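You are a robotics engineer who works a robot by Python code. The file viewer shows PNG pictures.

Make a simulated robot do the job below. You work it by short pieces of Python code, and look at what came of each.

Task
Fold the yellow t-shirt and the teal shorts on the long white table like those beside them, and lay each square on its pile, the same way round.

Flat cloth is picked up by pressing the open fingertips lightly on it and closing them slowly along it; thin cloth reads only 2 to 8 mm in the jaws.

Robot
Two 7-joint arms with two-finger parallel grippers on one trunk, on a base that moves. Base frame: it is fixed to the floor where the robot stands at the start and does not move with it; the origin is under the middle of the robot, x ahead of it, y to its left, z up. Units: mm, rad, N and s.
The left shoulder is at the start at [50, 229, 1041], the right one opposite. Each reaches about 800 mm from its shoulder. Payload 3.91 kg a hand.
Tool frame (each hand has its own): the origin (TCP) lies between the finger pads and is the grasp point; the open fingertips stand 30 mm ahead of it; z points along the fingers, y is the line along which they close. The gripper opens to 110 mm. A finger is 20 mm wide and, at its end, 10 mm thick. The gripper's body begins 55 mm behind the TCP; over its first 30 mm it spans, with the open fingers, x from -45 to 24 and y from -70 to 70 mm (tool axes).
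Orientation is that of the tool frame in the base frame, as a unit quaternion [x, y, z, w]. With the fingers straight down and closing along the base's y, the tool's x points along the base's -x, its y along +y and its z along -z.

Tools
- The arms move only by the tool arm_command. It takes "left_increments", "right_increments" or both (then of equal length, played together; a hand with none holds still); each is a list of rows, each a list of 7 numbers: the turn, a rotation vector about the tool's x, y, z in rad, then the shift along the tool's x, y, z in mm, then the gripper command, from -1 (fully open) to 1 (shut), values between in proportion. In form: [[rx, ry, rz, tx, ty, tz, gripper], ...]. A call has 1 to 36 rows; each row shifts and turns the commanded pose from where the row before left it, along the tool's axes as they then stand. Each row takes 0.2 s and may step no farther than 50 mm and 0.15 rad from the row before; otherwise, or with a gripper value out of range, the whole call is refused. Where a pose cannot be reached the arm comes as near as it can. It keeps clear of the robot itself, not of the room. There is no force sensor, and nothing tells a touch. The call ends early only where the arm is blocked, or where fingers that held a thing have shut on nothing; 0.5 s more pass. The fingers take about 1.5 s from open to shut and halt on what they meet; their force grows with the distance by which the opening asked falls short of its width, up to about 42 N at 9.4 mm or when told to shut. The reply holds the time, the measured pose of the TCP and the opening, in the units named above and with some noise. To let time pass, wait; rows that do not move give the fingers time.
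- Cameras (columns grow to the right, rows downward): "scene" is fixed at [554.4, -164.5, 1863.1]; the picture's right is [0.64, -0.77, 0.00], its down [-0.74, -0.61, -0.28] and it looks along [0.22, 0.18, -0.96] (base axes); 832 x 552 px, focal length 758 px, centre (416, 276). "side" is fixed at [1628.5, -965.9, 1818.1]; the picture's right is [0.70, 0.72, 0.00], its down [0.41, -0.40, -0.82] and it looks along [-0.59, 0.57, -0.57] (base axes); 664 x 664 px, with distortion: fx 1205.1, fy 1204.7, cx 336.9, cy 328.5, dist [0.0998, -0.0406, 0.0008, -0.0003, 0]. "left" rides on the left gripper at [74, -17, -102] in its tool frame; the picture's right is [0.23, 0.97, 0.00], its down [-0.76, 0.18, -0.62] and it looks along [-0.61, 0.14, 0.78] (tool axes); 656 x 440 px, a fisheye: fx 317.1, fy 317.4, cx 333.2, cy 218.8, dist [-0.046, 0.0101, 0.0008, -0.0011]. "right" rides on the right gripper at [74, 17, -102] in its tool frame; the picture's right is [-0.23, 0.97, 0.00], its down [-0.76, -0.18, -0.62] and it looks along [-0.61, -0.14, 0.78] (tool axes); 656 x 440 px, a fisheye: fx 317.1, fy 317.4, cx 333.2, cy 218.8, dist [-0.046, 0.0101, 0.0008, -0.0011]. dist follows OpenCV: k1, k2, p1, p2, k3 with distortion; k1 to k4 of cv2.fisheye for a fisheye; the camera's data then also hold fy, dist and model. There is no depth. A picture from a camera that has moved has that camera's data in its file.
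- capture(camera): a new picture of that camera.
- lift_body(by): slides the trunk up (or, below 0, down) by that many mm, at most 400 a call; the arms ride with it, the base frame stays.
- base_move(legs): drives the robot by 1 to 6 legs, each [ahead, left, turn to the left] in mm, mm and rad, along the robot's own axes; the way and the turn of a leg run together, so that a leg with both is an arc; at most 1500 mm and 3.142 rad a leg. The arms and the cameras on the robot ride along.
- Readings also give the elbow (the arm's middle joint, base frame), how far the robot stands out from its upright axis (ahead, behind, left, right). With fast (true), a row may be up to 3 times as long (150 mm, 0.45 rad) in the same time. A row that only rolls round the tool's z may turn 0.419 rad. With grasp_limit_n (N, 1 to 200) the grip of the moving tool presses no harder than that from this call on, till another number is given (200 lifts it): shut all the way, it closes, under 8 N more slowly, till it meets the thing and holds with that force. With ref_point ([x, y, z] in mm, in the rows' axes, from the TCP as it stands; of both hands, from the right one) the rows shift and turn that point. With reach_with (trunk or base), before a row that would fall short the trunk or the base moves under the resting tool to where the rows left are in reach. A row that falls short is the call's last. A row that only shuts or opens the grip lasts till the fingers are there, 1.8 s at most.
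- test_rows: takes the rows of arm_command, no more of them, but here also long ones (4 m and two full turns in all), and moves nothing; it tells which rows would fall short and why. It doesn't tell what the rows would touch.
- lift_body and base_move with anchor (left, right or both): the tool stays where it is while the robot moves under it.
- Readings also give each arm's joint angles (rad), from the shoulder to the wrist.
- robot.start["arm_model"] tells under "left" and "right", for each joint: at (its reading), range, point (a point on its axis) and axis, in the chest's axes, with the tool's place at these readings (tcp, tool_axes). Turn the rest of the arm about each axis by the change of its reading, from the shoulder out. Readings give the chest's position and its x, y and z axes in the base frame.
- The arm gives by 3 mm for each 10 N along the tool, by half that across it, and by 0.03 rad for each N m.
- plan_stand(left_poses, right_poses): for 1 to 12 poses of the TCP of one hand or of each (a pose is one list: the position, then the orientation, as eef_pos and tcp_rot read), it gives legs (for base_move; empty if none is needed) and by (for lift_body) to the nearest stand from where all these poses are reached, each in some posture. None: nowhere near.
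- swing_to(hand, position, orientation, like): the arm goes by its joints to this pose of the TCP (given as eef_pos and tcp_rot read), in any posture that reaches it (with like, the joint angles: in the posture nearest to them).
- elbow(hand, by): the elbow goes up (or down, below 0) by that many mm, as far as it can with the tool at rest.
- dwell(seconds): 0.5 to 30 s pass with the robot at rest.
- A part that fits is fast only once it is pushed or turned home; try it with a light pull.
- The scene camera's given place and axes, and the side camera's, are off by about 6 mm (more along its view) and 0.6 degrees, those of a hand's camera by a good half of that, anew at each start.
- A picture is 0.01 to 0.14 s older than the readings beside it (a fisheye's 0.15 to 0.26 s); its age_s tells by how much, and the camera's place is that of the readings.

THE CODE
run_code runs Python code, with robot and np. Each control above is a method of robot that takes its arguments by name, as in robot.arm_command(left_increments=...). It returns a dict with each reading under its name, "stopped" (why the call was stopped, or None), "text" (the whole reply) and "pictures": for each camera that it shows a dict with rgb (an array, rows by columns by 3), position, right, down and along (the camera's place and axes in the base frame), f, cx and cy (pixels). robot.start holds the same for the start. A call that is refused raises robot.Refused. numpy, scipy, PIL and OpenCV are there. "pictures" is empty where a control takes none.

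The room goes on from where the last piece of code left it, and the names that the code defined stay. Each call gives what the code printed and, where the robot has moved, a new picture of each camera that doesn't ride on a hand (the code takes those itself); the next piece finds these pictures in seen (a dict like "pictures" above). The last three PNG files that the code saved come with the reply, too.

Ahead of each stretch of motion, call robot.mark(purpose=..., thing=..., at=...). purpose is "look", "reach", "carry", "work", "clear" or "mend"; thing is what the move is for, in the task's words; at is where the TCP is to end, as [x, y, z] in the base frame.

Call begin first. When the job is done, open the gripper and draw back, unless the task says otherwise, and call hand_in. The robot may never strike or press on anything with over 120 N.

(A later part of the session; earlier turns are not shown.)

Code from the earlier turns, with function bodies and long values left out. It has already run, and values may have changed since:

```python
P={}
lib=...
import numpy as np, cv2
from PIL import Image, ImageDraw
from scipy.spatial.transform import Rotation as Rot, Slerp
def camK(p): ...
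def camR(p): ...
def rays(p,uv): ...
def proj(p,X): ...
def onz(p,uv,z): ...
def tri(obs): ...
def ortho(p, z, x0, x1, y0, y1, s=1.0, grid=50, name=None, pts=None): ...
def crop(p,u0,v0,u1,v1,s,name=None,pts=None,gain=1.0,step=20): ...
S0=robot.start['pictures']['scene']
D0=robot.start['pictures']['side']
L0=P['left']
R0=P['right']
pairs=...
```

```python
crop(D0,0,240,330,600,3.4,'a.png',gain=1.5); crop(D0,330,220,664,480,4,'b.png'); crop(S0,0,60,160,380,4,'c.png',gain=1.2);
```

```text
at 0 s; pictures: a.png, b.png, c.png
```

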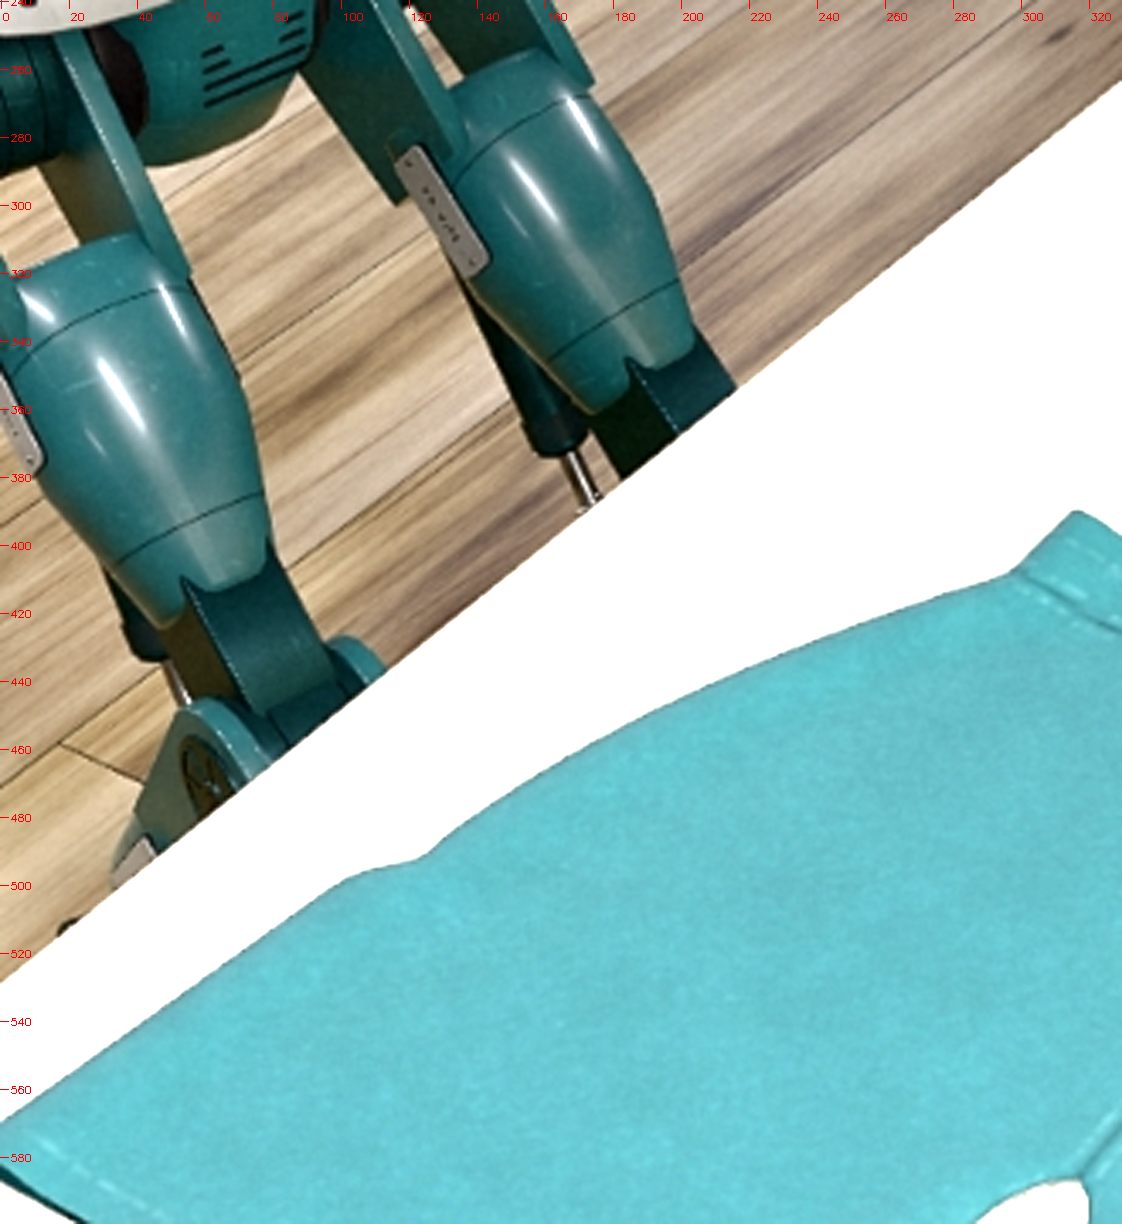

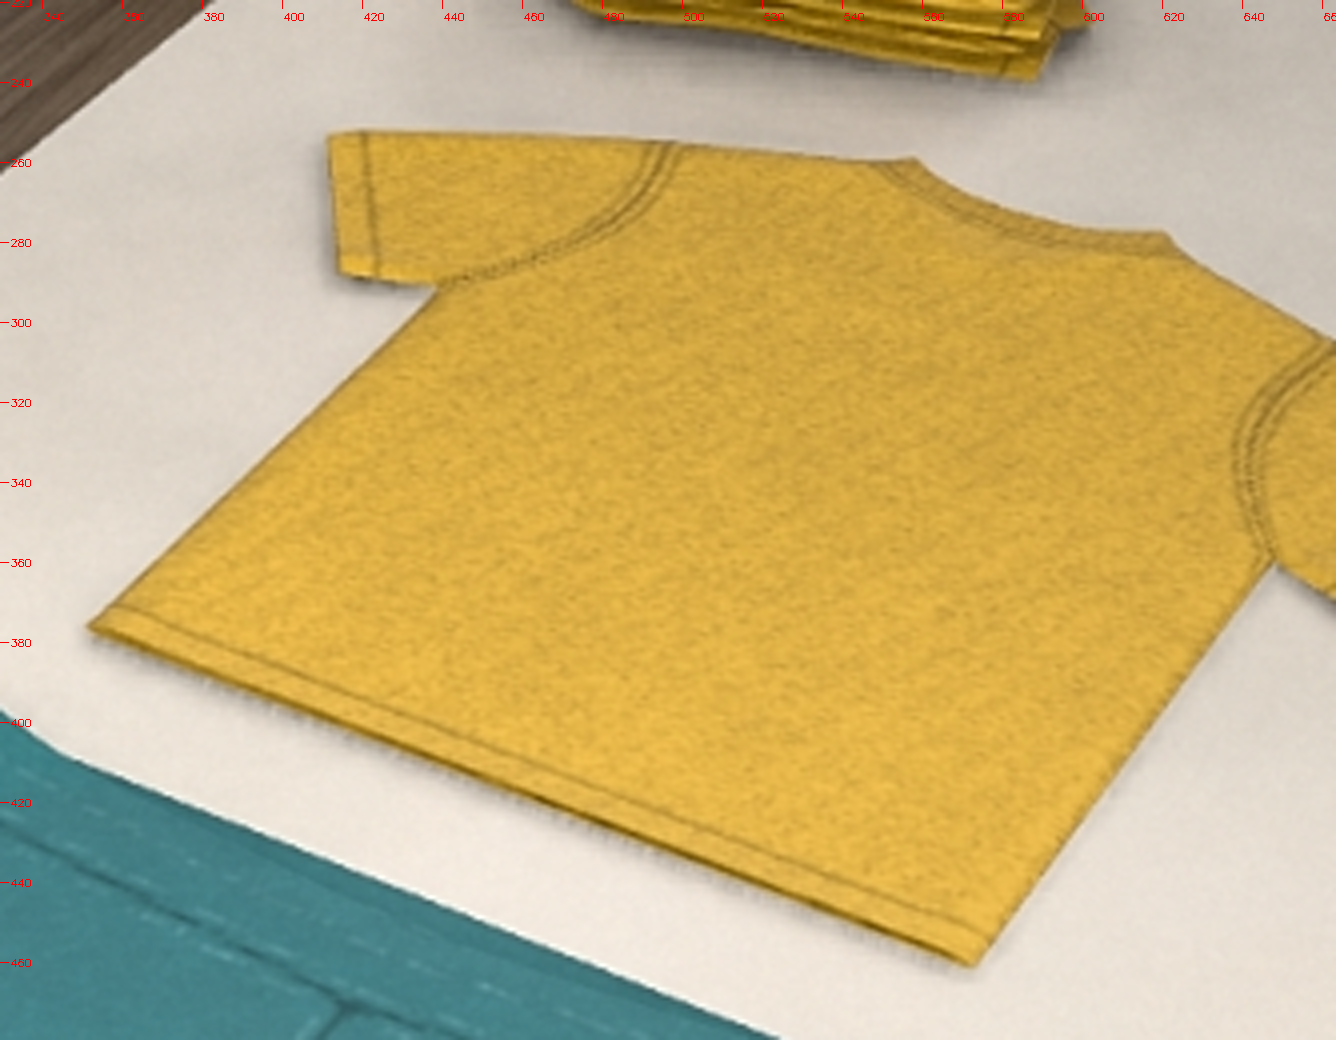

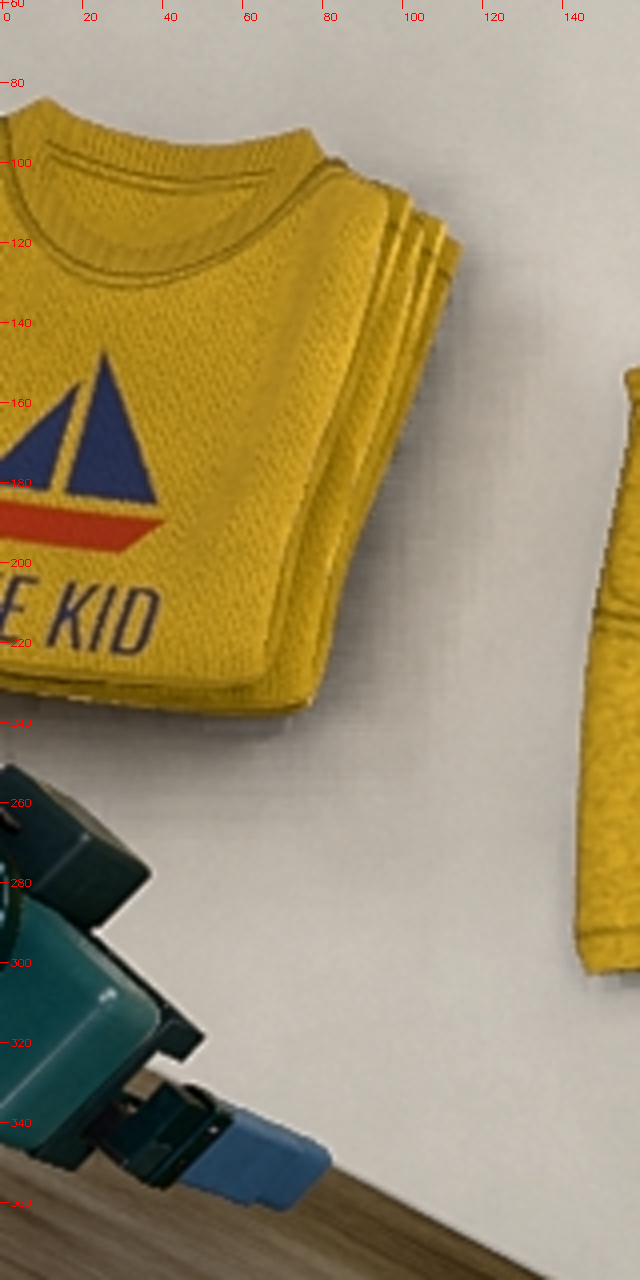

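```python
from scipy.optimize import least_squares
obs={
'hemN':dict(S=(384.5,349.1),D=(351.3,376.3),L=(128.2,206.5),R=(436.8,254.3)),
'hemF':dict(S=(483.7,156.8),D=(573.3,461.3)),
'slvLow':dict(S=(220.3,295.3),D=(414,287.5),L=(263.2,182.5),R=(554.5,192.3)),
'pitN':dict(S=(224.1,270.3),D=(439.5,291),L=(276.8,202.8),R=(559.8,203.8)),
'pitF':dict(S=(333,87.2),D=(648.8,360.3)),
'neckN':dict(S=(156,153),D=(558.5,259),L=(399.8,258.8),R=(617.3,213)),
'neckF':dict(S=(192.2,97.2),D=(621,277.8),R=(610,244.3)),
'seam':dict(S=(148.3,213),D=(496.5,254.8),L=(379.2,217.8)),
'stitch':dict(S=(143.7,292.6),D=(420.3,252.3),L=(339.5,148.8)),
'sailtip':dict(S=(25.5,146.8),D=(545.7,179.8),L=(505.8,238.5)),
'sailR':dict(S=(39.2,185.8),D=(511.3,185.5),L=(484.8,216.5)),
'corner':dict(D=(477,143.7),L=(604.8,105.8)),
'wj':dict(S=(518,281.4),D=(417.5,470.8)),
'crotch':dict(S=(663.5,350.3),D=(317,586.5)),
}
cams=dict(S=S0,D=D0,L=L0,R=R0)
def fix(p,d):
    q=dict(p); Rm=camR(p)@Rot.from_rotvec(d[3:]).as_matrix()
    q['position']=p['position']+camR(p)@d[:3]; q['right'],q['down'],q['along']=Rm.T
    return q
def T(r,h): return np.array(r[h+'_eef_pos']),Rot.from_quat(r[h+'_tcp_rot'])
pl,rl=T(robot.start,'left'); pr,rr=T(robot.start,'right')
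anch=[('D',pl+rl.apply([0,-60,30]),(344.2,127.5)),('D',pl+rl.apply([0,60,30]),(398.2,105.2)),('D',pr+rr.apply([0,-60,30]),(83.5,176.8)),('D',pr+rr.apply([0,60,30]),(155.2,150.5)),('S',pl+rl.apply([0,-60,30]),(75.8,355.3))]
for c,X,uv in anch: print(c,proj(cams[c],X)[0]-uv)
names=list(obs); X0=np.array([tri([(cams[c],uv) for c,uv in obs[n].items()])[0] for n in names])
flat=['hemN','hemF','slvLow','pitN','pitF','neckN','neckF','seam','stitch']
def res(x):
    d={c:x[6*i:6*i+6]*[1,1,1,.001,.001,.001] for i,c in enumerate('SDLR')}
    cs={c:fix(cams[c],d[c]) for c in d}; X=x[25:].reshape(-1,3); r=[]
    for n,Xi in zip(names,X):
        for c,uv in obs[n].items(): r+=list((proj(cs[c],Xi)[0]-uv)/0.7)
        if n in flat: r.append((Xi[2]-x[24])/1.5)
    for c,Xa,uv in anch: r+=list((proj(cs[c],Xa)[0]-uv)/3)
    for c in d:
        k=1 if c in 'SD' else .7
        r+=list(d[c][:3]/(np.array([4,4,7])*k))+list(d[c][3:]/(0.007*k))
    return np.array(r)
sol=least_squares(res,np.r_[np.zeros(24),800,X0.ravel()])
print(sol.cost,sol.x[24], np.sqrt(np.linalg.inv(sol.jac.T@sol.jac)[24,24]))
COR={c:sol.x[6*i:6*i+6]*[1,1,1,.001,.001,.001] for i,c in enumerate(['scene','side','left','right'])}
print(sol.x[:24].reshape(4,6))
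for n,Xi in zip(names,sol.x[25:].reshape(-1,3)): print(n,Xi)
```

```text
D [0.1 1.7]
D [-0.   1.4]
D [2.2 2.4]
D [1.5 1.1]
S [-3.   5.4]
13.629416670349249 798.62470062515 2.546282978543692
[[-3.4  1.1 -1.1 -5.2  2.5 -5.5]
 [-2.4  3.1  0.5  0.1  2.9 -1.3]
 [-0.1  2.  -6.2 -4.4  0.5  0.9]
 [ 1.4 -0.3 -3.2 -0.7  3.7 -7.3]]
hemN [675.2  -5.4 798.7]
hemF [999.4  71.5 798.6]
slvLow [582.3 227.  800.4]
pitN [613.6 249.8 798.7]
pitF [941.1 327.7 797.9]
neckN [682.3 460.2 797.7]
neckF [786.2 484.  798.4]
seam [605.8 397.9 799. ]
stitch [513.8 315.7 798.2]
sailtip [560.  579.1 852.6]
sailR [531.9 519.7 852.4]
corner [310.2 698.9 792.5]
wj [876.3 -89.3 802.4]
crotch [ 928.3 -311.7  799.8]
at 0 s; pictures: none, as the robot has not moved
```

```python
def cal(p,c): return fix(p,COR[c])
Sc=cal(S0,'scene'); Dc=cal(D0,'side'); Lc=cal(L0,'left'); Rc=cal(R0,'right')
ZT=793
e=onz(Sc,[(84,352),(465,551)],ZT); print(e, np.degrees(np.arctan2(e[1,0]-e[0,0],e[0,1]-e[1,1])))
e=onz(Sc,[(431,0),(831,174)],ZT); print(e, np.degrees(np.arctan2(e[1,0]-e[0,0],e[0,1]-e[1,1])))
e=onz(Dc,[(477,143.7),(0,528.5)],ZT); print(e, np.degrees(np.arctan2(e[1,0]-e[0,0],e[0,1]-e[1,1])))
TH=np.radians(13.3)
RT=Rot.from_euler('z',TH)
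def B(q): return RT.apply(np.asarray(q,float))   # table -> base
def U(q): return RT.inv().apply(np.asarray(q,float))
def tcam(p):
    q=dict(p)
    for k in ['position','right','down','along']: q[k]=U(p[k])
    return q
St,Dt,Lt,Rt=[tcam(p) for p in (Sc,Dc,Lc,Rc)]
for n,Xi in zip(names,sol.x[25:].reshape(-1,3)): print(n,U(Xi))
ortho(St,799,430,1130,-200,650,1.5,50,'a.png')
a=ortho(St,852,450,820,280,620,2,50); b=ortho(Dt,852,450,820,280,620,2,50); c=ortho(Lt,852,450,820,280,620,2,50)
Image.fromarray(np.hstack([a,b,c])).save('b.png')
```

```text
[[ 398.2  320.6  793. ]
 [ 538.4 -264.   793. ]] 13.481415024603564
[[1165.3  313.1  793. ]
 [1321.2 -352.6  793. ]] 13.176303749883145
[[ 311.2  697.4  793. ]
 [ 590.7 -512.9  793. ]] 13.00123901633237
hemN [ 655.8 -160.6  798.7]
hemF [ 989.1 -160.3  798.6]
slvLow [618.9  87.  800.4]
pitN [654.6 101.9 798.7]
pitF [991.3 102.4 797.9]
neckN [769.8 290.9 797.7]
neckF [876.4 290.1 798.4]
seam [681.  247.9 799. ]
stitch [572.7 189.1 798.2]
sailtip [678.2 434.7 852.6]
sailR [637.1 383.4 852.4]
corner [462.7 608.8 792.5]
wj [ 832.3 -288.5  802.4]
crotch [ 831.7 -516.9  799.8]
at 0 s; pictures: a.png
```

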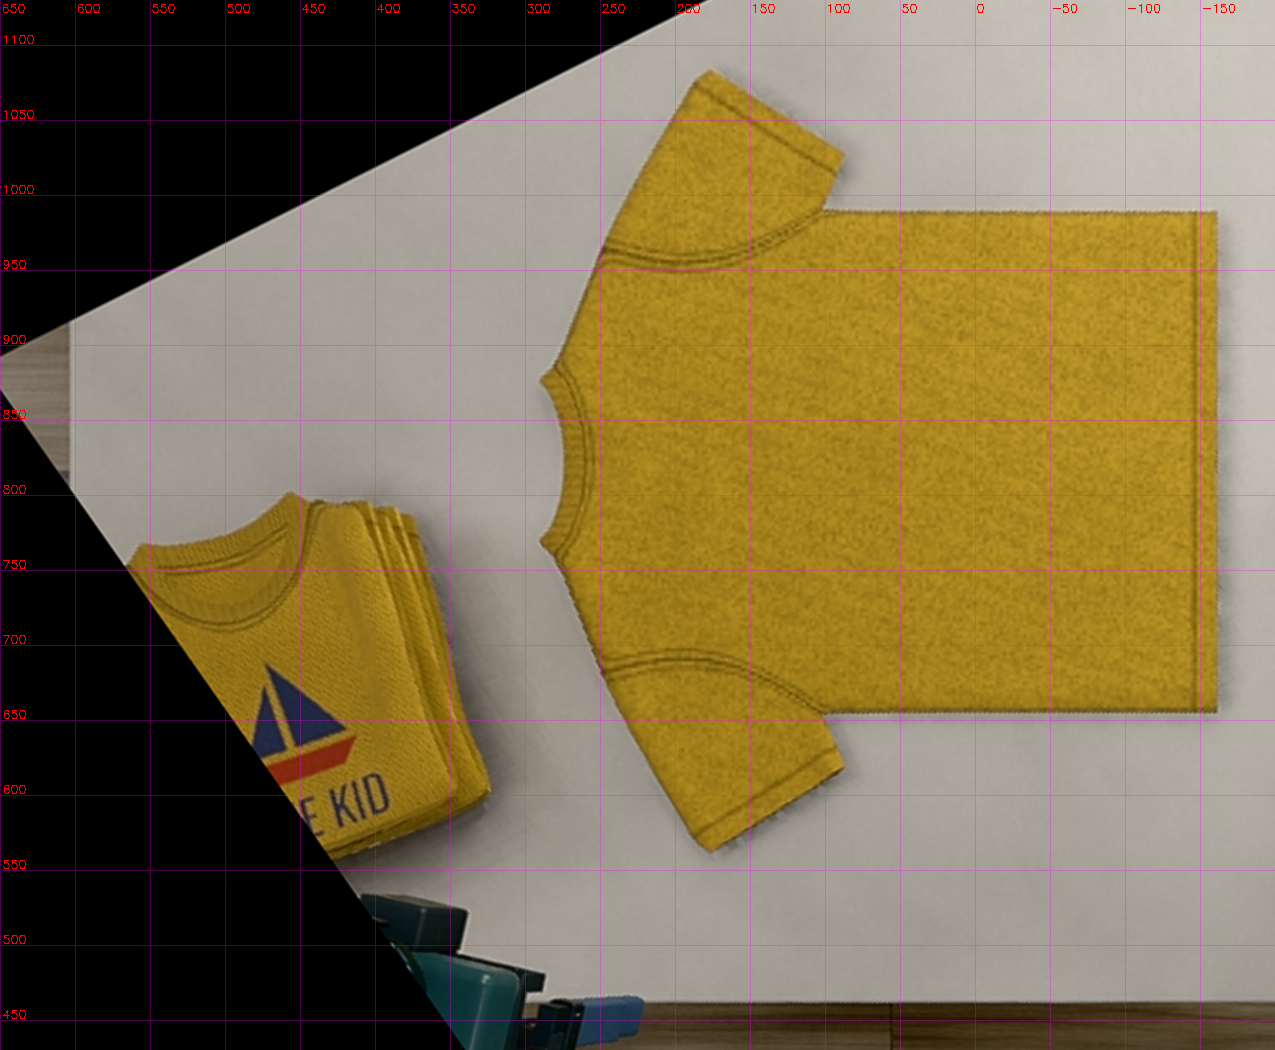

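View /workdir/runs/start0/b.png

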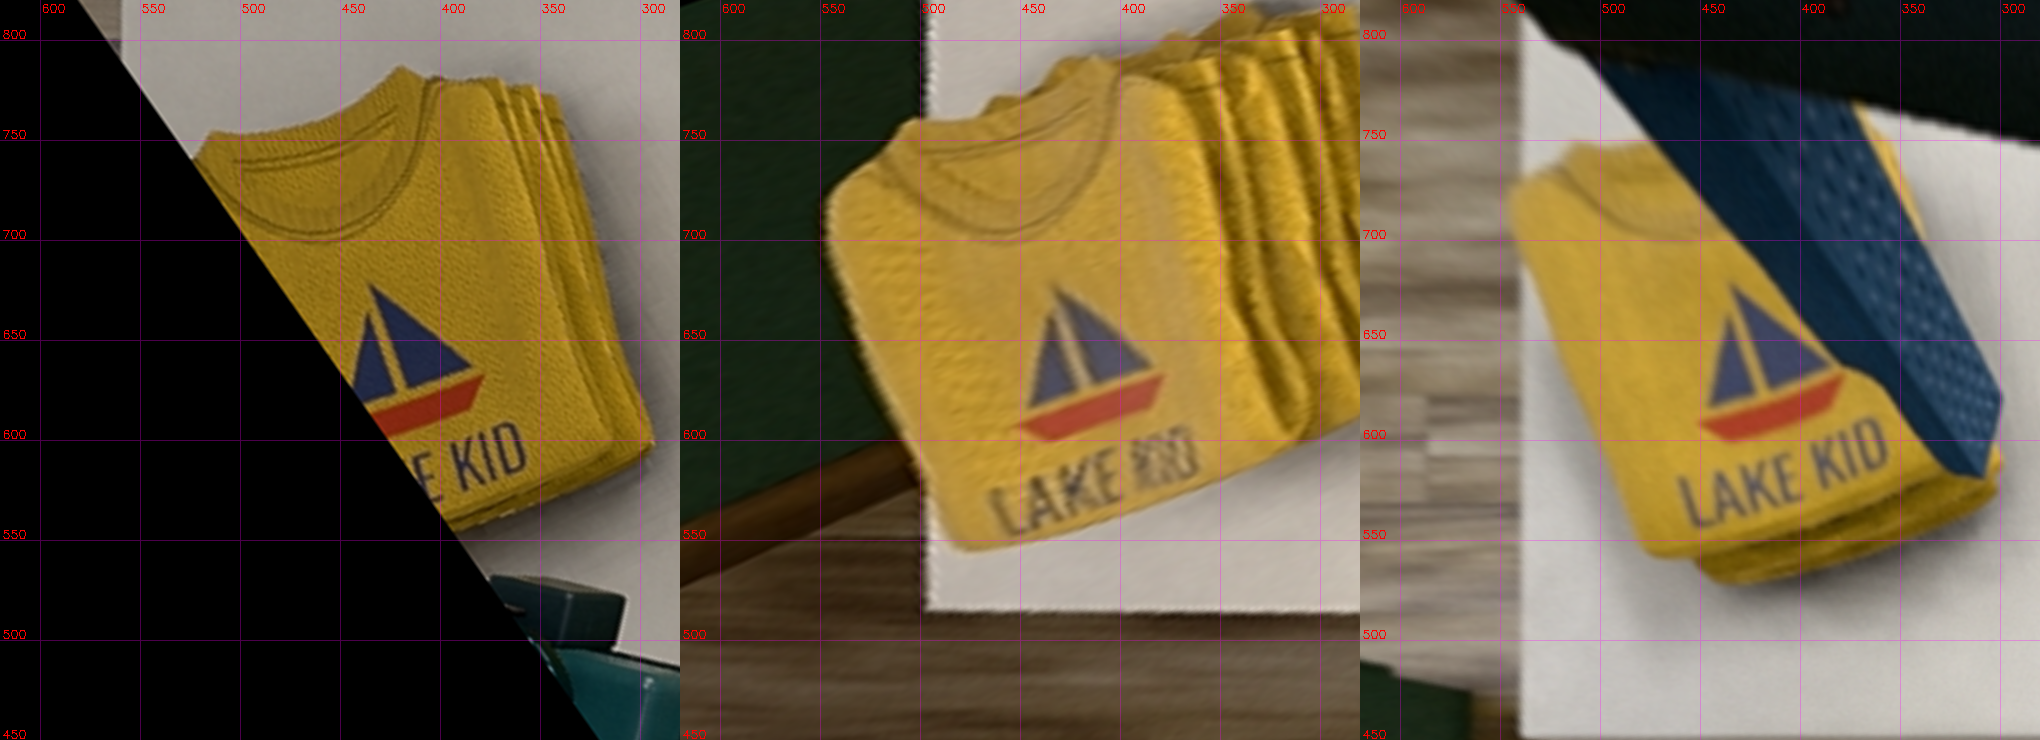

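```python
lib2=r'''
R0DOWN=Rot.from_quat([0,1,0,0])
def ori(yaw=0,tilt=0,roll=0):
    # table frame. yaw about z; tilt>0: fingers point ahead (about the closing axis); roll>0: fingers point to the hand's left
    return Rot.from_euler('z',yaw,degrees=True)*Rot.from_euler('x',roll,degrees=True)*Rot.from_euler('y',-tilt,degrees=True)*R0DOWN
def gw(w): return float(np.clip(1-w/55.,-1,1))
class Pose:
    def __init__(s,p,R,w): s.p=np.array(p,float); s.R=R; s.w=w      # TCP, table frame
    @property
    def tip(s): return s.p+s.R.apply([0,0,30])
    def __repr__(s): return f"tip {np.round(s.tip,1)} z-axis {np.round(s.R.apply([0,0,1])*100)} y-axis {np.round(s.R.apply([0,1,0])*100)} w {s.w:.1f}"
def TP(tip,R,w): return Pose(np.array(tip,float)-R.apply([0,0,30]),R,w)
def meas(r,h): return Pose(U(r[h+'_eef_pos']),RT.inv()*Rot.from_quat(r[h+'_tcp_rot']),r[h+'_width'])
def rows(start,seq):
    out=[]; a=start
    for b in seq:
        out.append([*map(float,(a.R.inv()*b.R).as_rotvec()),*map(float,a.R.inv().apply(b.p-a.p)),gw(b.w)]); a=b
    return out
def spline(keys,n,ease=True,ts=None):
    # smooth path of the fingertips through key poses, n rows
    from scipy.interpolate import PchipInterpolator as PC
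    tips=np.array([k.tip for k in keys])
    if ts is None:
        d=[max(np.linalg.norm(tips[i+1]-tips[i]),250*(keys[i].R.inv()*keys[i+1].R).magnitude(),1) for i in range(len(keys)-1)]
        ts=np.r_[0,np.cumsum(d)]
    ts=np.array(ts,float)/ts[-1]
    s=np.arange(1,n+1)/n
    if ease: s=0.45*s+0.55*(3*s**2-2*s**3)
    s=np.clip(s,0,1)
    Pp=PC(ts,tips)(s); Rs=Slerp(ts,Rot.concatenate([k.R for k in keys]))(s); W=np.interp(s,ts,[k.w for k in keys])
    return [TP(Pp[i],Rs[i],W[i]) for i in range(n)]
def steps(start,seq):
    r=np.array(rows(start,seq)); return round(float(np.linalg.norm(r[:,3:6],axis=1).max()),1),round(float(np.linalg.norm(r[:,:3],axis=1).max()),3)
def stand(r):
    x,y,h=r['robot x, y, heading']; q=U([x,y,0]); return np.array([q[0],q[1],np.degrees(h-TH)])
def rel(seq,st,dz=0):
    # poses for a planned stand st=(u,v,deg), moved so that they can be tested from the present stand
    cur=stand(LAST); Rz=Rot.from_euler('z',cur[2]-st[2],degrees=True)
    return [Pose(Rz.apply(q.p-[st[0],st[1],dz])+[cur[0],cur[1],0],Rz*q.R,q.w) for q in seq]
def test(L=None,R=None,st=None,dz=0):
    kw={}
    for h,s in (('left',L),('right',R)):
        if s is not None: kw[h+'_increments']=rows(CMD[h],rel(s,st,dz) if st is not None else s)
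    try: return robot.test_rows(**kw)['text']
    except robot.Refused as e: return 'REFUSED '+str(e)
def report(r):
    print('t',r['time_s'],'stopped',r['stopped'],'stand',stand(r),'chest z',r['chest position'][2])
    for h in ('left','right'):
        m=meas(r,h); print(h,m,'| err',np.round(m.tip-CMD[h].tip,1),'rot',round((CMD[h].R.inv()*m.R).magnitude(),3),'| q',np.round(r[h+'_joint angles'],2).tolist(),'elb',U(r[h+'_elbow']))
def move(L=None,R=None,quiet=False,**kw):
    global LAST
    for h,s in (('left',L),('right',R)):
        if s is not None: kw[h+'_increments']=rows(CMD[h],s)
    r=robot.arm_command(**kw); LAST=r
    for h,s in (('left',L),('right',R)):
        if s is not None: CMD[h]=s[-1]
    if not quiet or r['stopped']: report(r)
    if r['stopped']: print(r['text'])
    return r
def sync(r,hs=('left','right')):
    global LAST
    LAST=r
    for h in hs:
        m=meas(r,h); m.w=CMD[h].w if h in CMD else m.w; CMD[h]=m
def snap(c):
    p=robot.capture(camera=c)['pictures'][c]; return tcam(cal(p,c))
def mark(purpose,thing,at): robot.mark(purpose=purpose,thing=thing,at=[float(round(x)) for x in B(at)])
def goto(u,v,deg,**kw):
    cur=stand(LAST); d=Rot.from_euler('z',-cur[2],degrees=True).apply([u-cur[0],v-cur[1],0])
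    return [float(d[0]),float(d[1]),float(np.radians(deg-cur[2]))]
'''
open('lib2.py','w').write(lib2); exec(lib2)
CMD={}; sync(robot.start); print(CMD, stand(LAST))
# body outline in the plane y=0 from the side picture
for nm,uv in dict(plate_front=(86,222),pelvis=(82,262),cable=(127,158),cable_low=(103,176),chest=(112,150)).items():
    d=rays(Dc,uv)[0]; t=(0-Dc['position'][1])/d[1]; print(nm,Dc['position']+t*d)
for nm,uv,y in [('thighR top',(32,311),-130),('thighR',(45,345),-130),('thighR low',(68,408),-130),('knee',(85,445),-130),('plate corner',(123,194),170),('plate corner2',(8,239),-170)]:
    d=rays(Dc,uv)[0]; t=(y-Dc['position'][1])/d[1]; print(nm,Dc['position']+t*d)
ZT=793
Lk=[TP([590,165,ZT+60],ori(0,25),40),TP([590,165,ZT],ori(0,25),40),TP([420,130,ZT+50],ori(0,20),0),TP([548,130,ZT+120],ori(0,0),0),TP([690,130,ZT+20],ori(0,-20),0)]
Rk=[TP([668,-130,ZT+60],ori(0,25),40),TP([668,-130,ZT],ori(0,25),40),TP([490,-145,ZT+30],ori(0,20),0),TP([548,-145,ZT+60],ori(0,0),0),TP([615,-145,ZT+20],ori(0,-20),0)]
for st,dz in [((100,0,0),0),((130,0,0),0),((130,0,0),100),((160,-30,0),100)]:
    print(st,dz,test(Lk,Rk,st,dz))
print(robot.plan_stand(left_poses=[[*B([1130,-400,823]),*(RT*ori()).as_quat()]])['text'])
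```

```text
{'left': tip [ 476.1  181.3 1018.6] z-axis [  -1.   -0. -100.] y-axis [23. 97. -0.] w 110.0, 'right': tip [ 296.5 -195.2 1048.2] z-axis [  -1.    1. -100.] y-axis [23. 97.  1.] w 110.0} [  1.2  -1.6 -13.3]
plate_front [ 21.3   0.  778.1]
pelvis [-10.1   0.  683.4]
cable [167.8   0.  953.2]
cable_low [ 92.6   0.  893.4]
chest [128.1   0.  952.9]
thighR top [  25.1 -130.   655.5]
thighR [  50.6 -130.   596.8]
thighR low [  95.8 -130.   483.4]
knee [ 135.6 -130.   422.3]
plate corner [-115.3  170.   716.6]
plate corner2 [  63.8 -170.   831. ]
(100, 0, 0) 0 left hand would fall short: row 3, 5 (row 3: joint 4 at its end (1 is at the shoulder); short by 9.0 mm and 0.0 rad; no clear posture reaches the last pose from here; it does with the base 100.0 mm ahead and 0.0 to the left; it does with the tool turned by [0.0, -0.524, 0.0] rad about the base axes; with reach_with the robot looks for a place from which the rows are in reach)
(130, 0, 0) 0 left hand would fall short: row 3 (row 3: joint 4 at its end (1 is at the shoulder); short by 49.0 mm and 0.017 rad; another posture of the arm reaches the last pose; with reach_with the robot looks for a place from which the rows are in reach)
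(130, 0, 0) 100 left hand would fall short: row 3 (row 3: joint 4 at its end (1 is at the shoulder); short by 18.0 mm and 0.0 rad; another posture of the arm reaches the last pose; with reach_with the robot looks for a place from which the rows are in reach)
(160, -30, 0) 100 left hand would fall short: row 3, 4 (row 3: joint 4 at its end (1 is at the shoulder); short by 63.0 mm and 0.017 rad; another posture of the arm reaches the last pose; with reach_with the robot looks for a place from which the rows are in reach)
legs: None
by: None
at 0 s; pictures: scene, side
```

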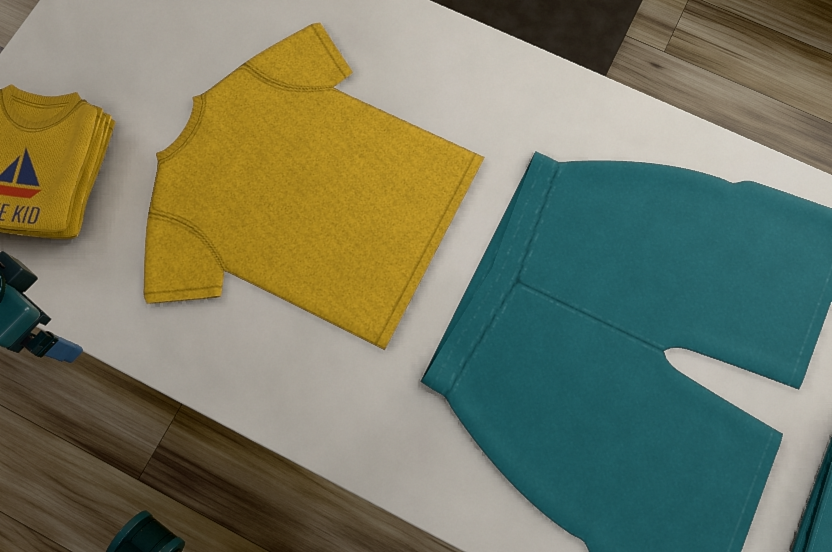

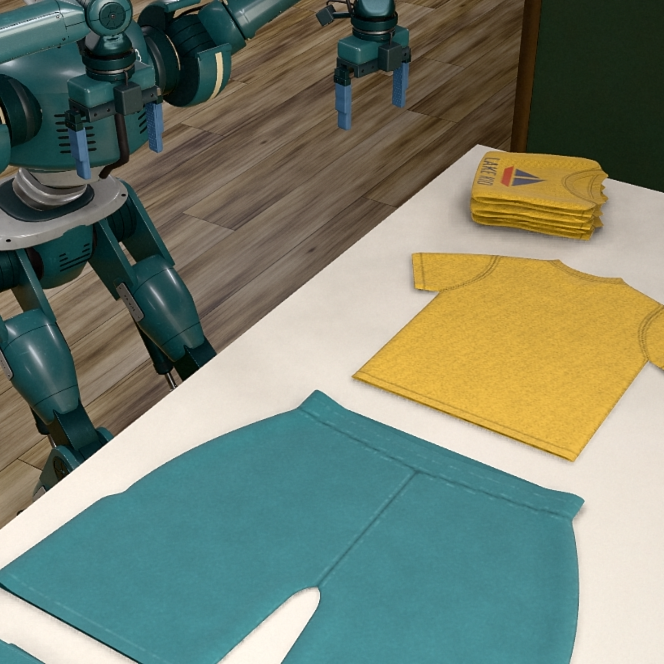

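```python
for u in [700,760,800,840,880,920,960,1000]:
    q=TP([u,100,ZT],ori(),40); q2=TP([u,-200,ZT],ori(),40)
    r=robot.plan_stand(left_poses=[[*B(q.p),*(RT*q.R).as_quat()]],right_poses=[[*B(q2.p),*(RT*q2.R).as_quat()]])
    print(u,r['legs'],r['by'], None if not r['legs'] else U([r['legs'][0][0],r['legs'][0][1],0]))
print(r.keys())
```

```text
700 [[225.0, 75.0, 0.0]] 0.0 [236.2  21.2   0. ]
760 [[300.0, 0.0, 0.0]] 0.0 [292. -69.   0.]
800 [[300.0, 0.0, 0.0], [0.0, 0.0, 0.262]] 0.0 [292. -69.   0.]
840 [[300.0, 75.0, 0.0], [0.0, 0.0, 0.262]] 0.0 [309.2   4.    0. ]
880 [[300.0, 150.0, 0.0], [0.0, 0.0, 0.262]] 0.0 [326.5  77.    0. ]
920 None None None
960 None None None
1000 None None None
dict_keys(['stopped', 'text', 'legs', 'by', 'pictures'])
at 0 s; pictures: scene, side
```

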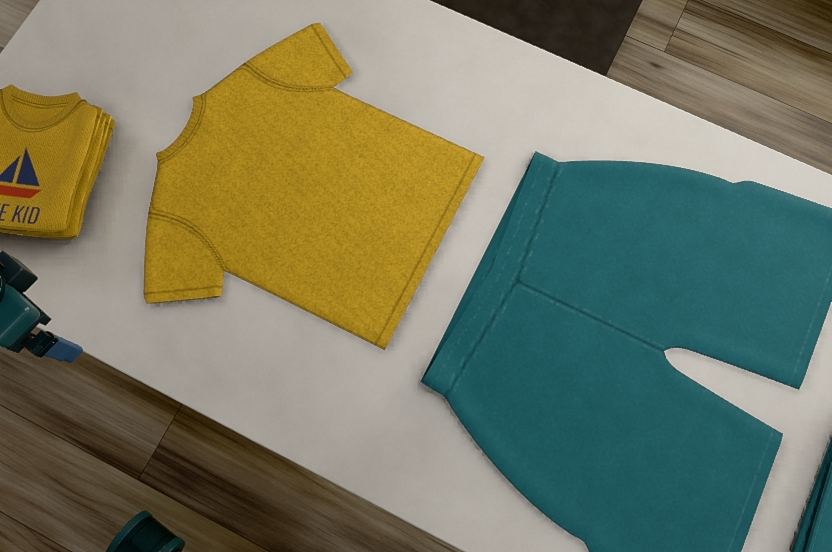

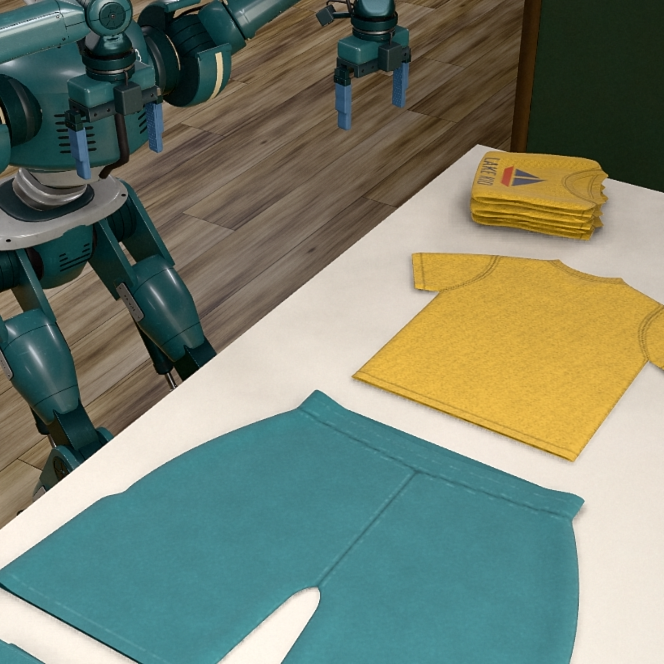

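```python
Lk=[TP([590,165,ZT+60],ori(0,30),40),TP([590,165,ZT+5],ori(0,30),40),TP([445,130,ZT+45],ori(0,8),0),TP([570,130,ZT+120],ori(0,0),0),TP([700,130,ZT+20],ori(0,-15),0)]
Rk=[TP([675,-130,ZT+60],ori(0,30),40),TP([675,-130,ZT+5],ori(0,30),40),TP([520,-145,ZT+25],ori(0,20),0),TP([570,-145,ZT+60],ori(0,0),0),TP([630,-145,ZT+20],ori(0,-15),0)]
for st,dz in [((130,0,0),0),((150,0,0),0),((150,-40,0),0),((160,-40,0),0),((170,-60,0),0),((150,0,0),100)]:
    print(st,dz,test(Lk,Rk,st,dz))
```

```text
(130, 0, 0) 0 every row is in reach
(150, 0, 0) 0 every row is in reach
(150, -40, 0) 0 every row is in reach
(160, -40, 0) 0 left hand would fall short: row 3 (row 3: joint 4 at its end (1 is at the shoulder); short by 34.0 mm and 0.087 rad; another posture of the arm reaches the last pose; with reach_with the robot looks for a place from which the rows are in reach)
(170, -60, 0) 0 left hand would fall short: row 3 (row 3: joint 4 at its end (1 is at the shoulder); short by 68.0 mm and 0.175 rad; another posture of the arm reaches the last pose; with reach_with the robot looks for a place from which the rows are in reach)
(150, 0, 0) 100 every row is in reach
at 0 s; pictures: scene, side
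```

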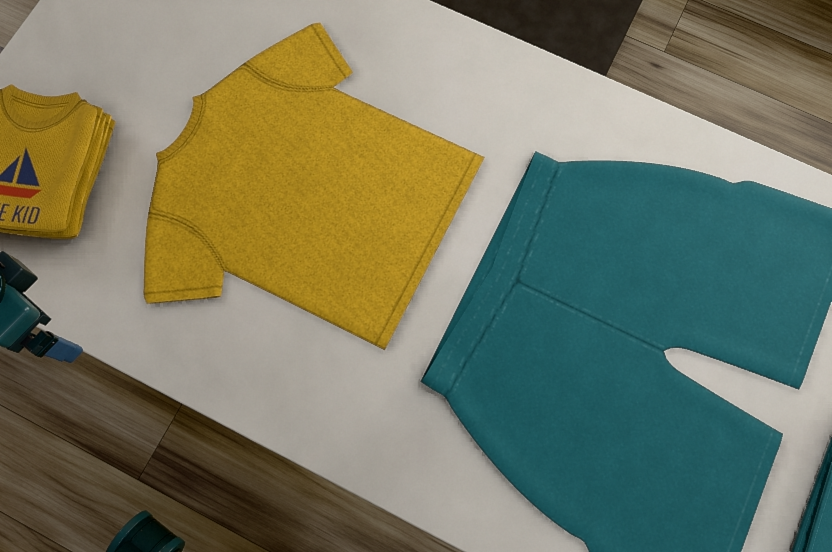

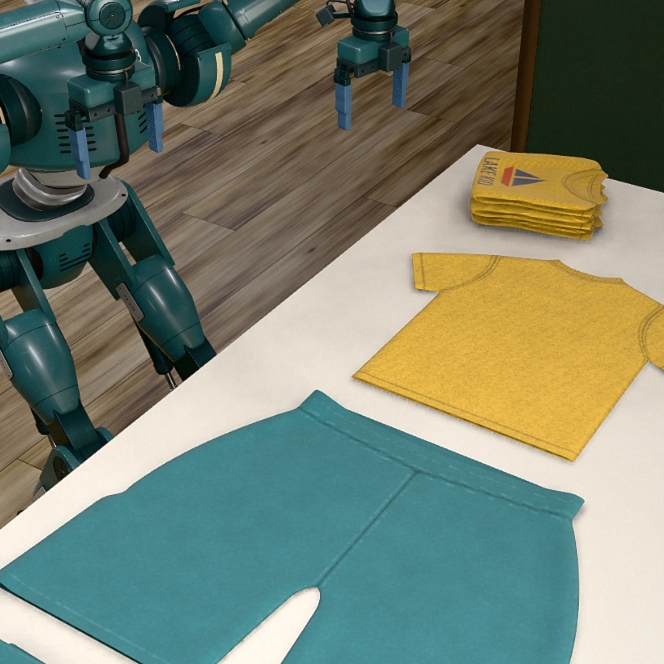

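```python
def goto(u,v,deg):
    cur=stand(LAST); th=np.radians(deg-cur[2])
    d=Rot.from_euler('z',-np.radians(cur[2])-th/2).apply([u-cur[0],v-cur[1],0])/np.sinc(th/2/np.pi)
    return [float(d[0]),float(d[1]),float(th)]
leg=goto(135,0,0); print(leg)
mark('reach','yellow t-shirt',[590,165,ZT+30])
r=robot.base_move(legs=[leg]); sync(r); report(r); print(r['text'])
L1=snap('left'); R1=snap('right')
Image.fromarray(np.hstack([L1['rgb'],R1['rgb']])).save('h.png')
```

```text
[133.0508876709518, 17.13694729457004, 0.23212879051524585]
t 1.6 stopped None stand [133.6   2.   -0.3] chest z 1040.6
left tip [ 555.3  285.2 1018.5] z-axis [  -0.   -0. -100.] y-axis [  1. 100.  -0.] w 110.0 | err [0. 0. 0.] rot 0.0 | q [2.45, 0.92, -2.09, 1.73, -1.04, 1.71, -2.44] elb [ 320.5  465.8 1188.1]
right tip [ 464.9 -122.3 1048.3] z-axis [  -1.    1. -100.] y-axis [  1. 100.   1.] w 110.0 | err [0. 0. 0.] rot 0.0 | q [2.32, 0.66, -1.66, 1.93, -0.88, 1.7, -1.84] elb [ 369.1 -403.6 1215.1]
time_s: 1.6
left_eef_pos: [474.9, 405.4, 1048.5]
left_tcp_rot: [-0.113, 0.994, -0.002, -0.002]
left_width: 110.0
left_joint angles: [2.447, 0.923, -2.094, 1.731, -1.045, 1.709, -2.435]
left_elbow: [204.8, 527.0, 1188.1]
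right_eef_pos: [480.8, -12.2, 1078.3]
right_tcp_rot: [-0.111, 0.994, 0.003, -0.004]
right_width: 110.0
right_joint angles: [2.323, 0.66, -1.663, 1.932, -0.876, 1.702, -1.843]
right_elbow: [452.1, -307.9, 1215.1]
trunk travel left (down, up): [-260.0, 243.0]
robot x, y, heading: [129.6, 32.7, 0.227]
stands out: [470.0, 300.0, 540.0, 460.0]
chest position: [128.5, 31.4, 1040.6]
chest axes: [[0.9743, 0.2254, -0.0003], [-0.2254, 0.9743, -0.0001], [0.0002, 0.0001, 1.0]]
at 2 s; pictures: scene, side, h.png
```

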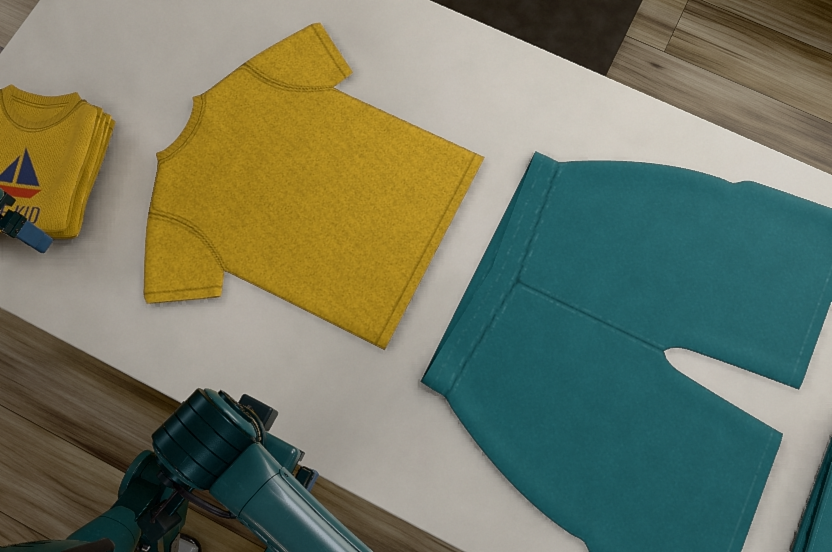

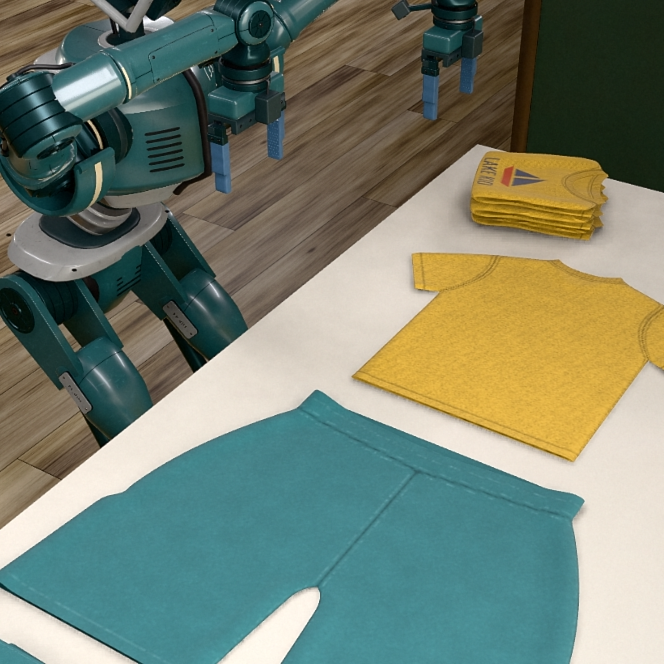

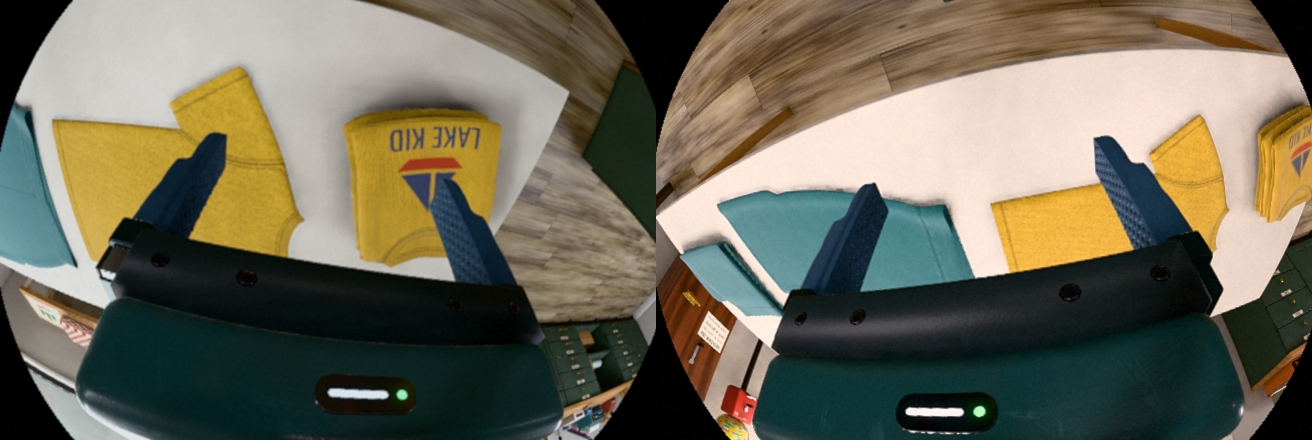

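```python
ortho(L1,852,480,820,250,600,2.5,50,'a.png'); ortho(R1,810,430,1000,-1200,-200,1.4,50,'b.png'); crop(R1,0,180,200,330,6,'c.png');
```

```text
at 2 s; pictures: a.png, b.png, c.png
```

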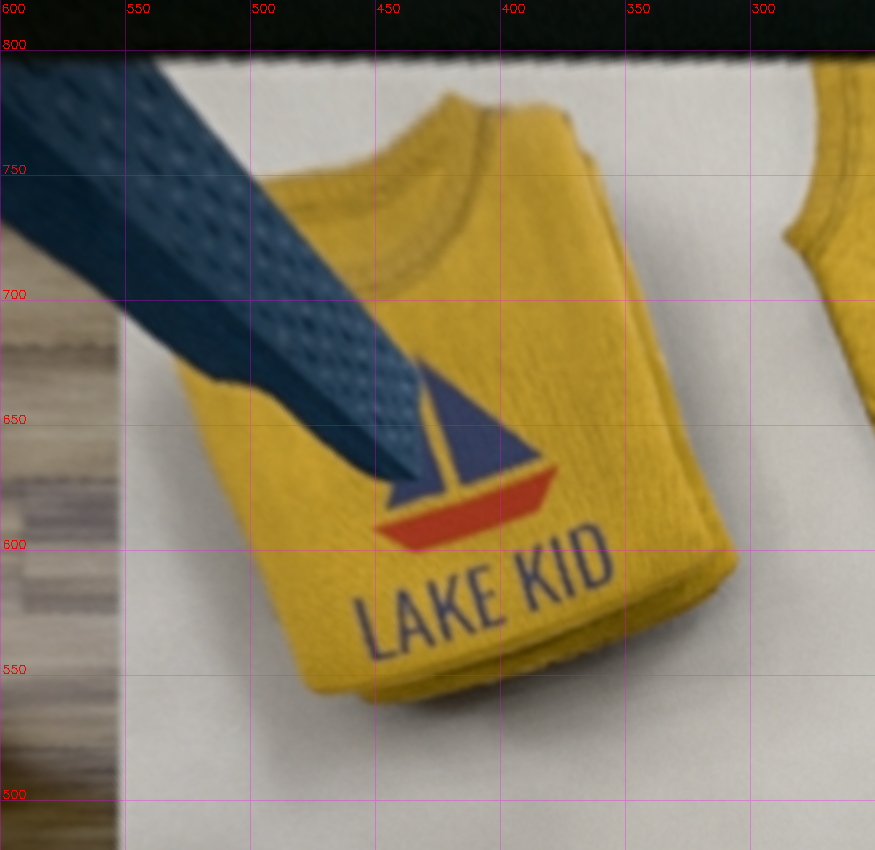

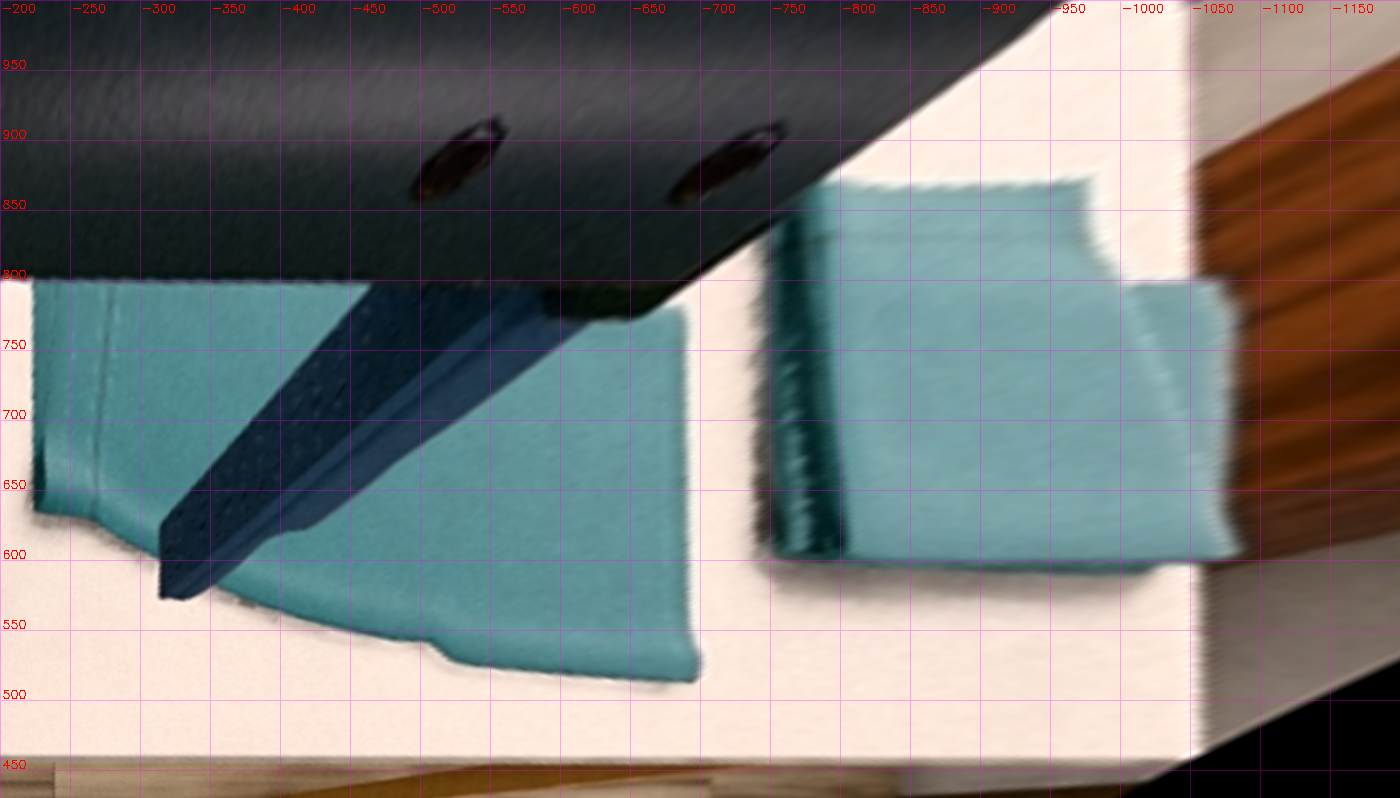

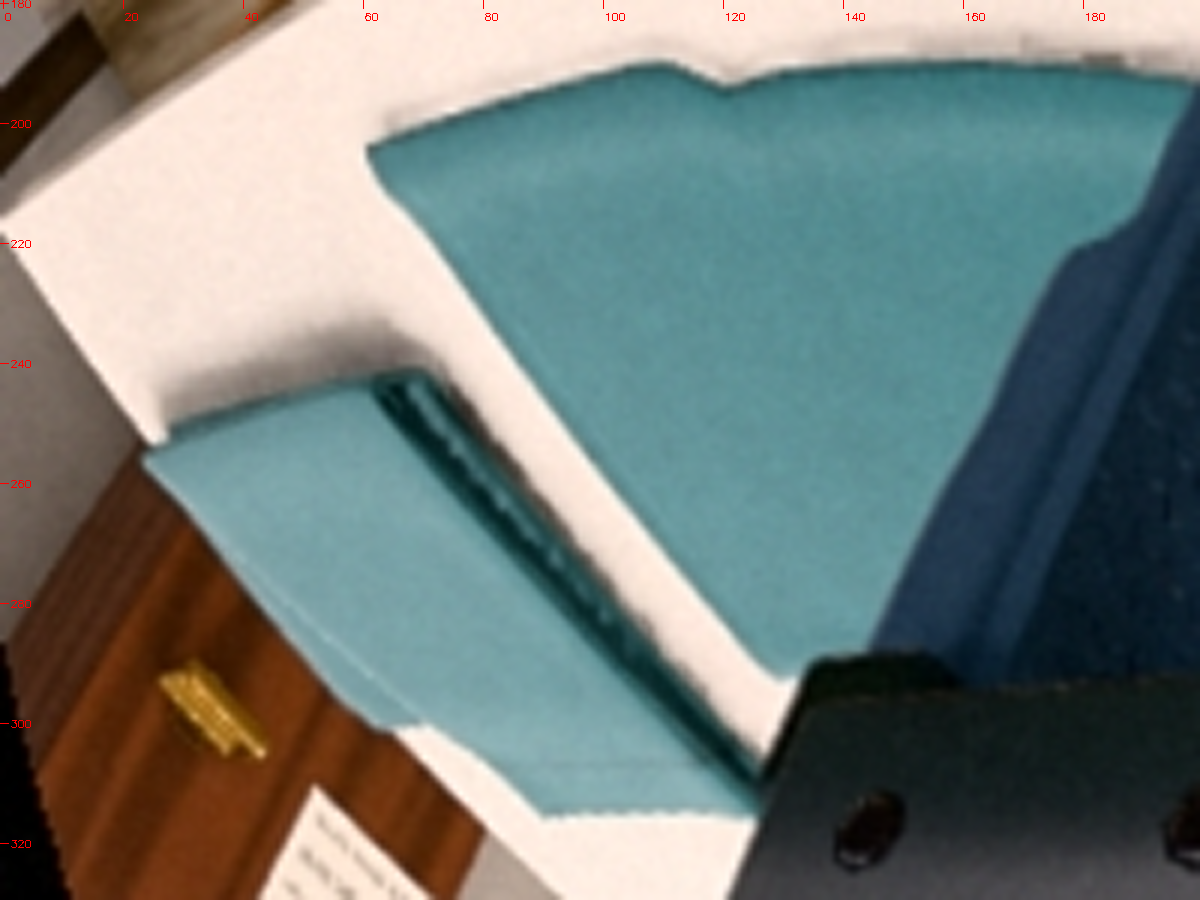

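```python
GL=np.array([595,165,ZT]); GR=np.array([677,-130,ZT])
hl=TP(GL+[0,0,32],ori(0,30),42); hr=TP(GR+[0,0,32],ori(0,30),42)
sl=spline([CMD['left'],TP(GL+[-5,15,110],ori(0,24),55),hl],12); sr=spline([CMD['right'],TP(GR+[-35,0,110],ori(0,24),55),hr],12)
print(steps(CMD['left'],sl),steps(CMD['right'],sr),test(sl,sr))
mark('reach','yellow t-shirt',hl.p)
r=move(sl,sr)
L2=snap('left'); R2=snap('right')
Image.fromarray(np.hstack([L2['rgb'],R2['rgb']])).resize((1968,660),Image.LANCZOS).save('h.png')
```

```text
(24.8, 0.067) (32.0, 0.062) every row is in reach
t 4.5 stopped None stand [134.2   2.1  -0.3] chest z 1040.1
left tip [594.9 165.2 824.2] z-axis [ 50.   0. -87.] y-axis [ -0. 100.   0.] w 41.1 | err [-0.1  0.2 -0.8] rot 0.003 | q [2.06, 0.73, -2.22, 2.21, -2.04, 1.07, -1.53] elb [ 403.5  424.6 1143. ]
right tip [ 678.5 -129.7  824.9] z-axis [ 51.  -0. -86.] y-axis [ -0. 100.  -0.] w 41.6 | err [ 1.5  0.3 -0.1] rot 0.006 | q [1.87, 0.58, -2.03, 1.85, -1.95, 1.08, -1.74] elb [ 440.4 -384.5 1112.1]
at 5 s; pictures: scene, side, h.png
```

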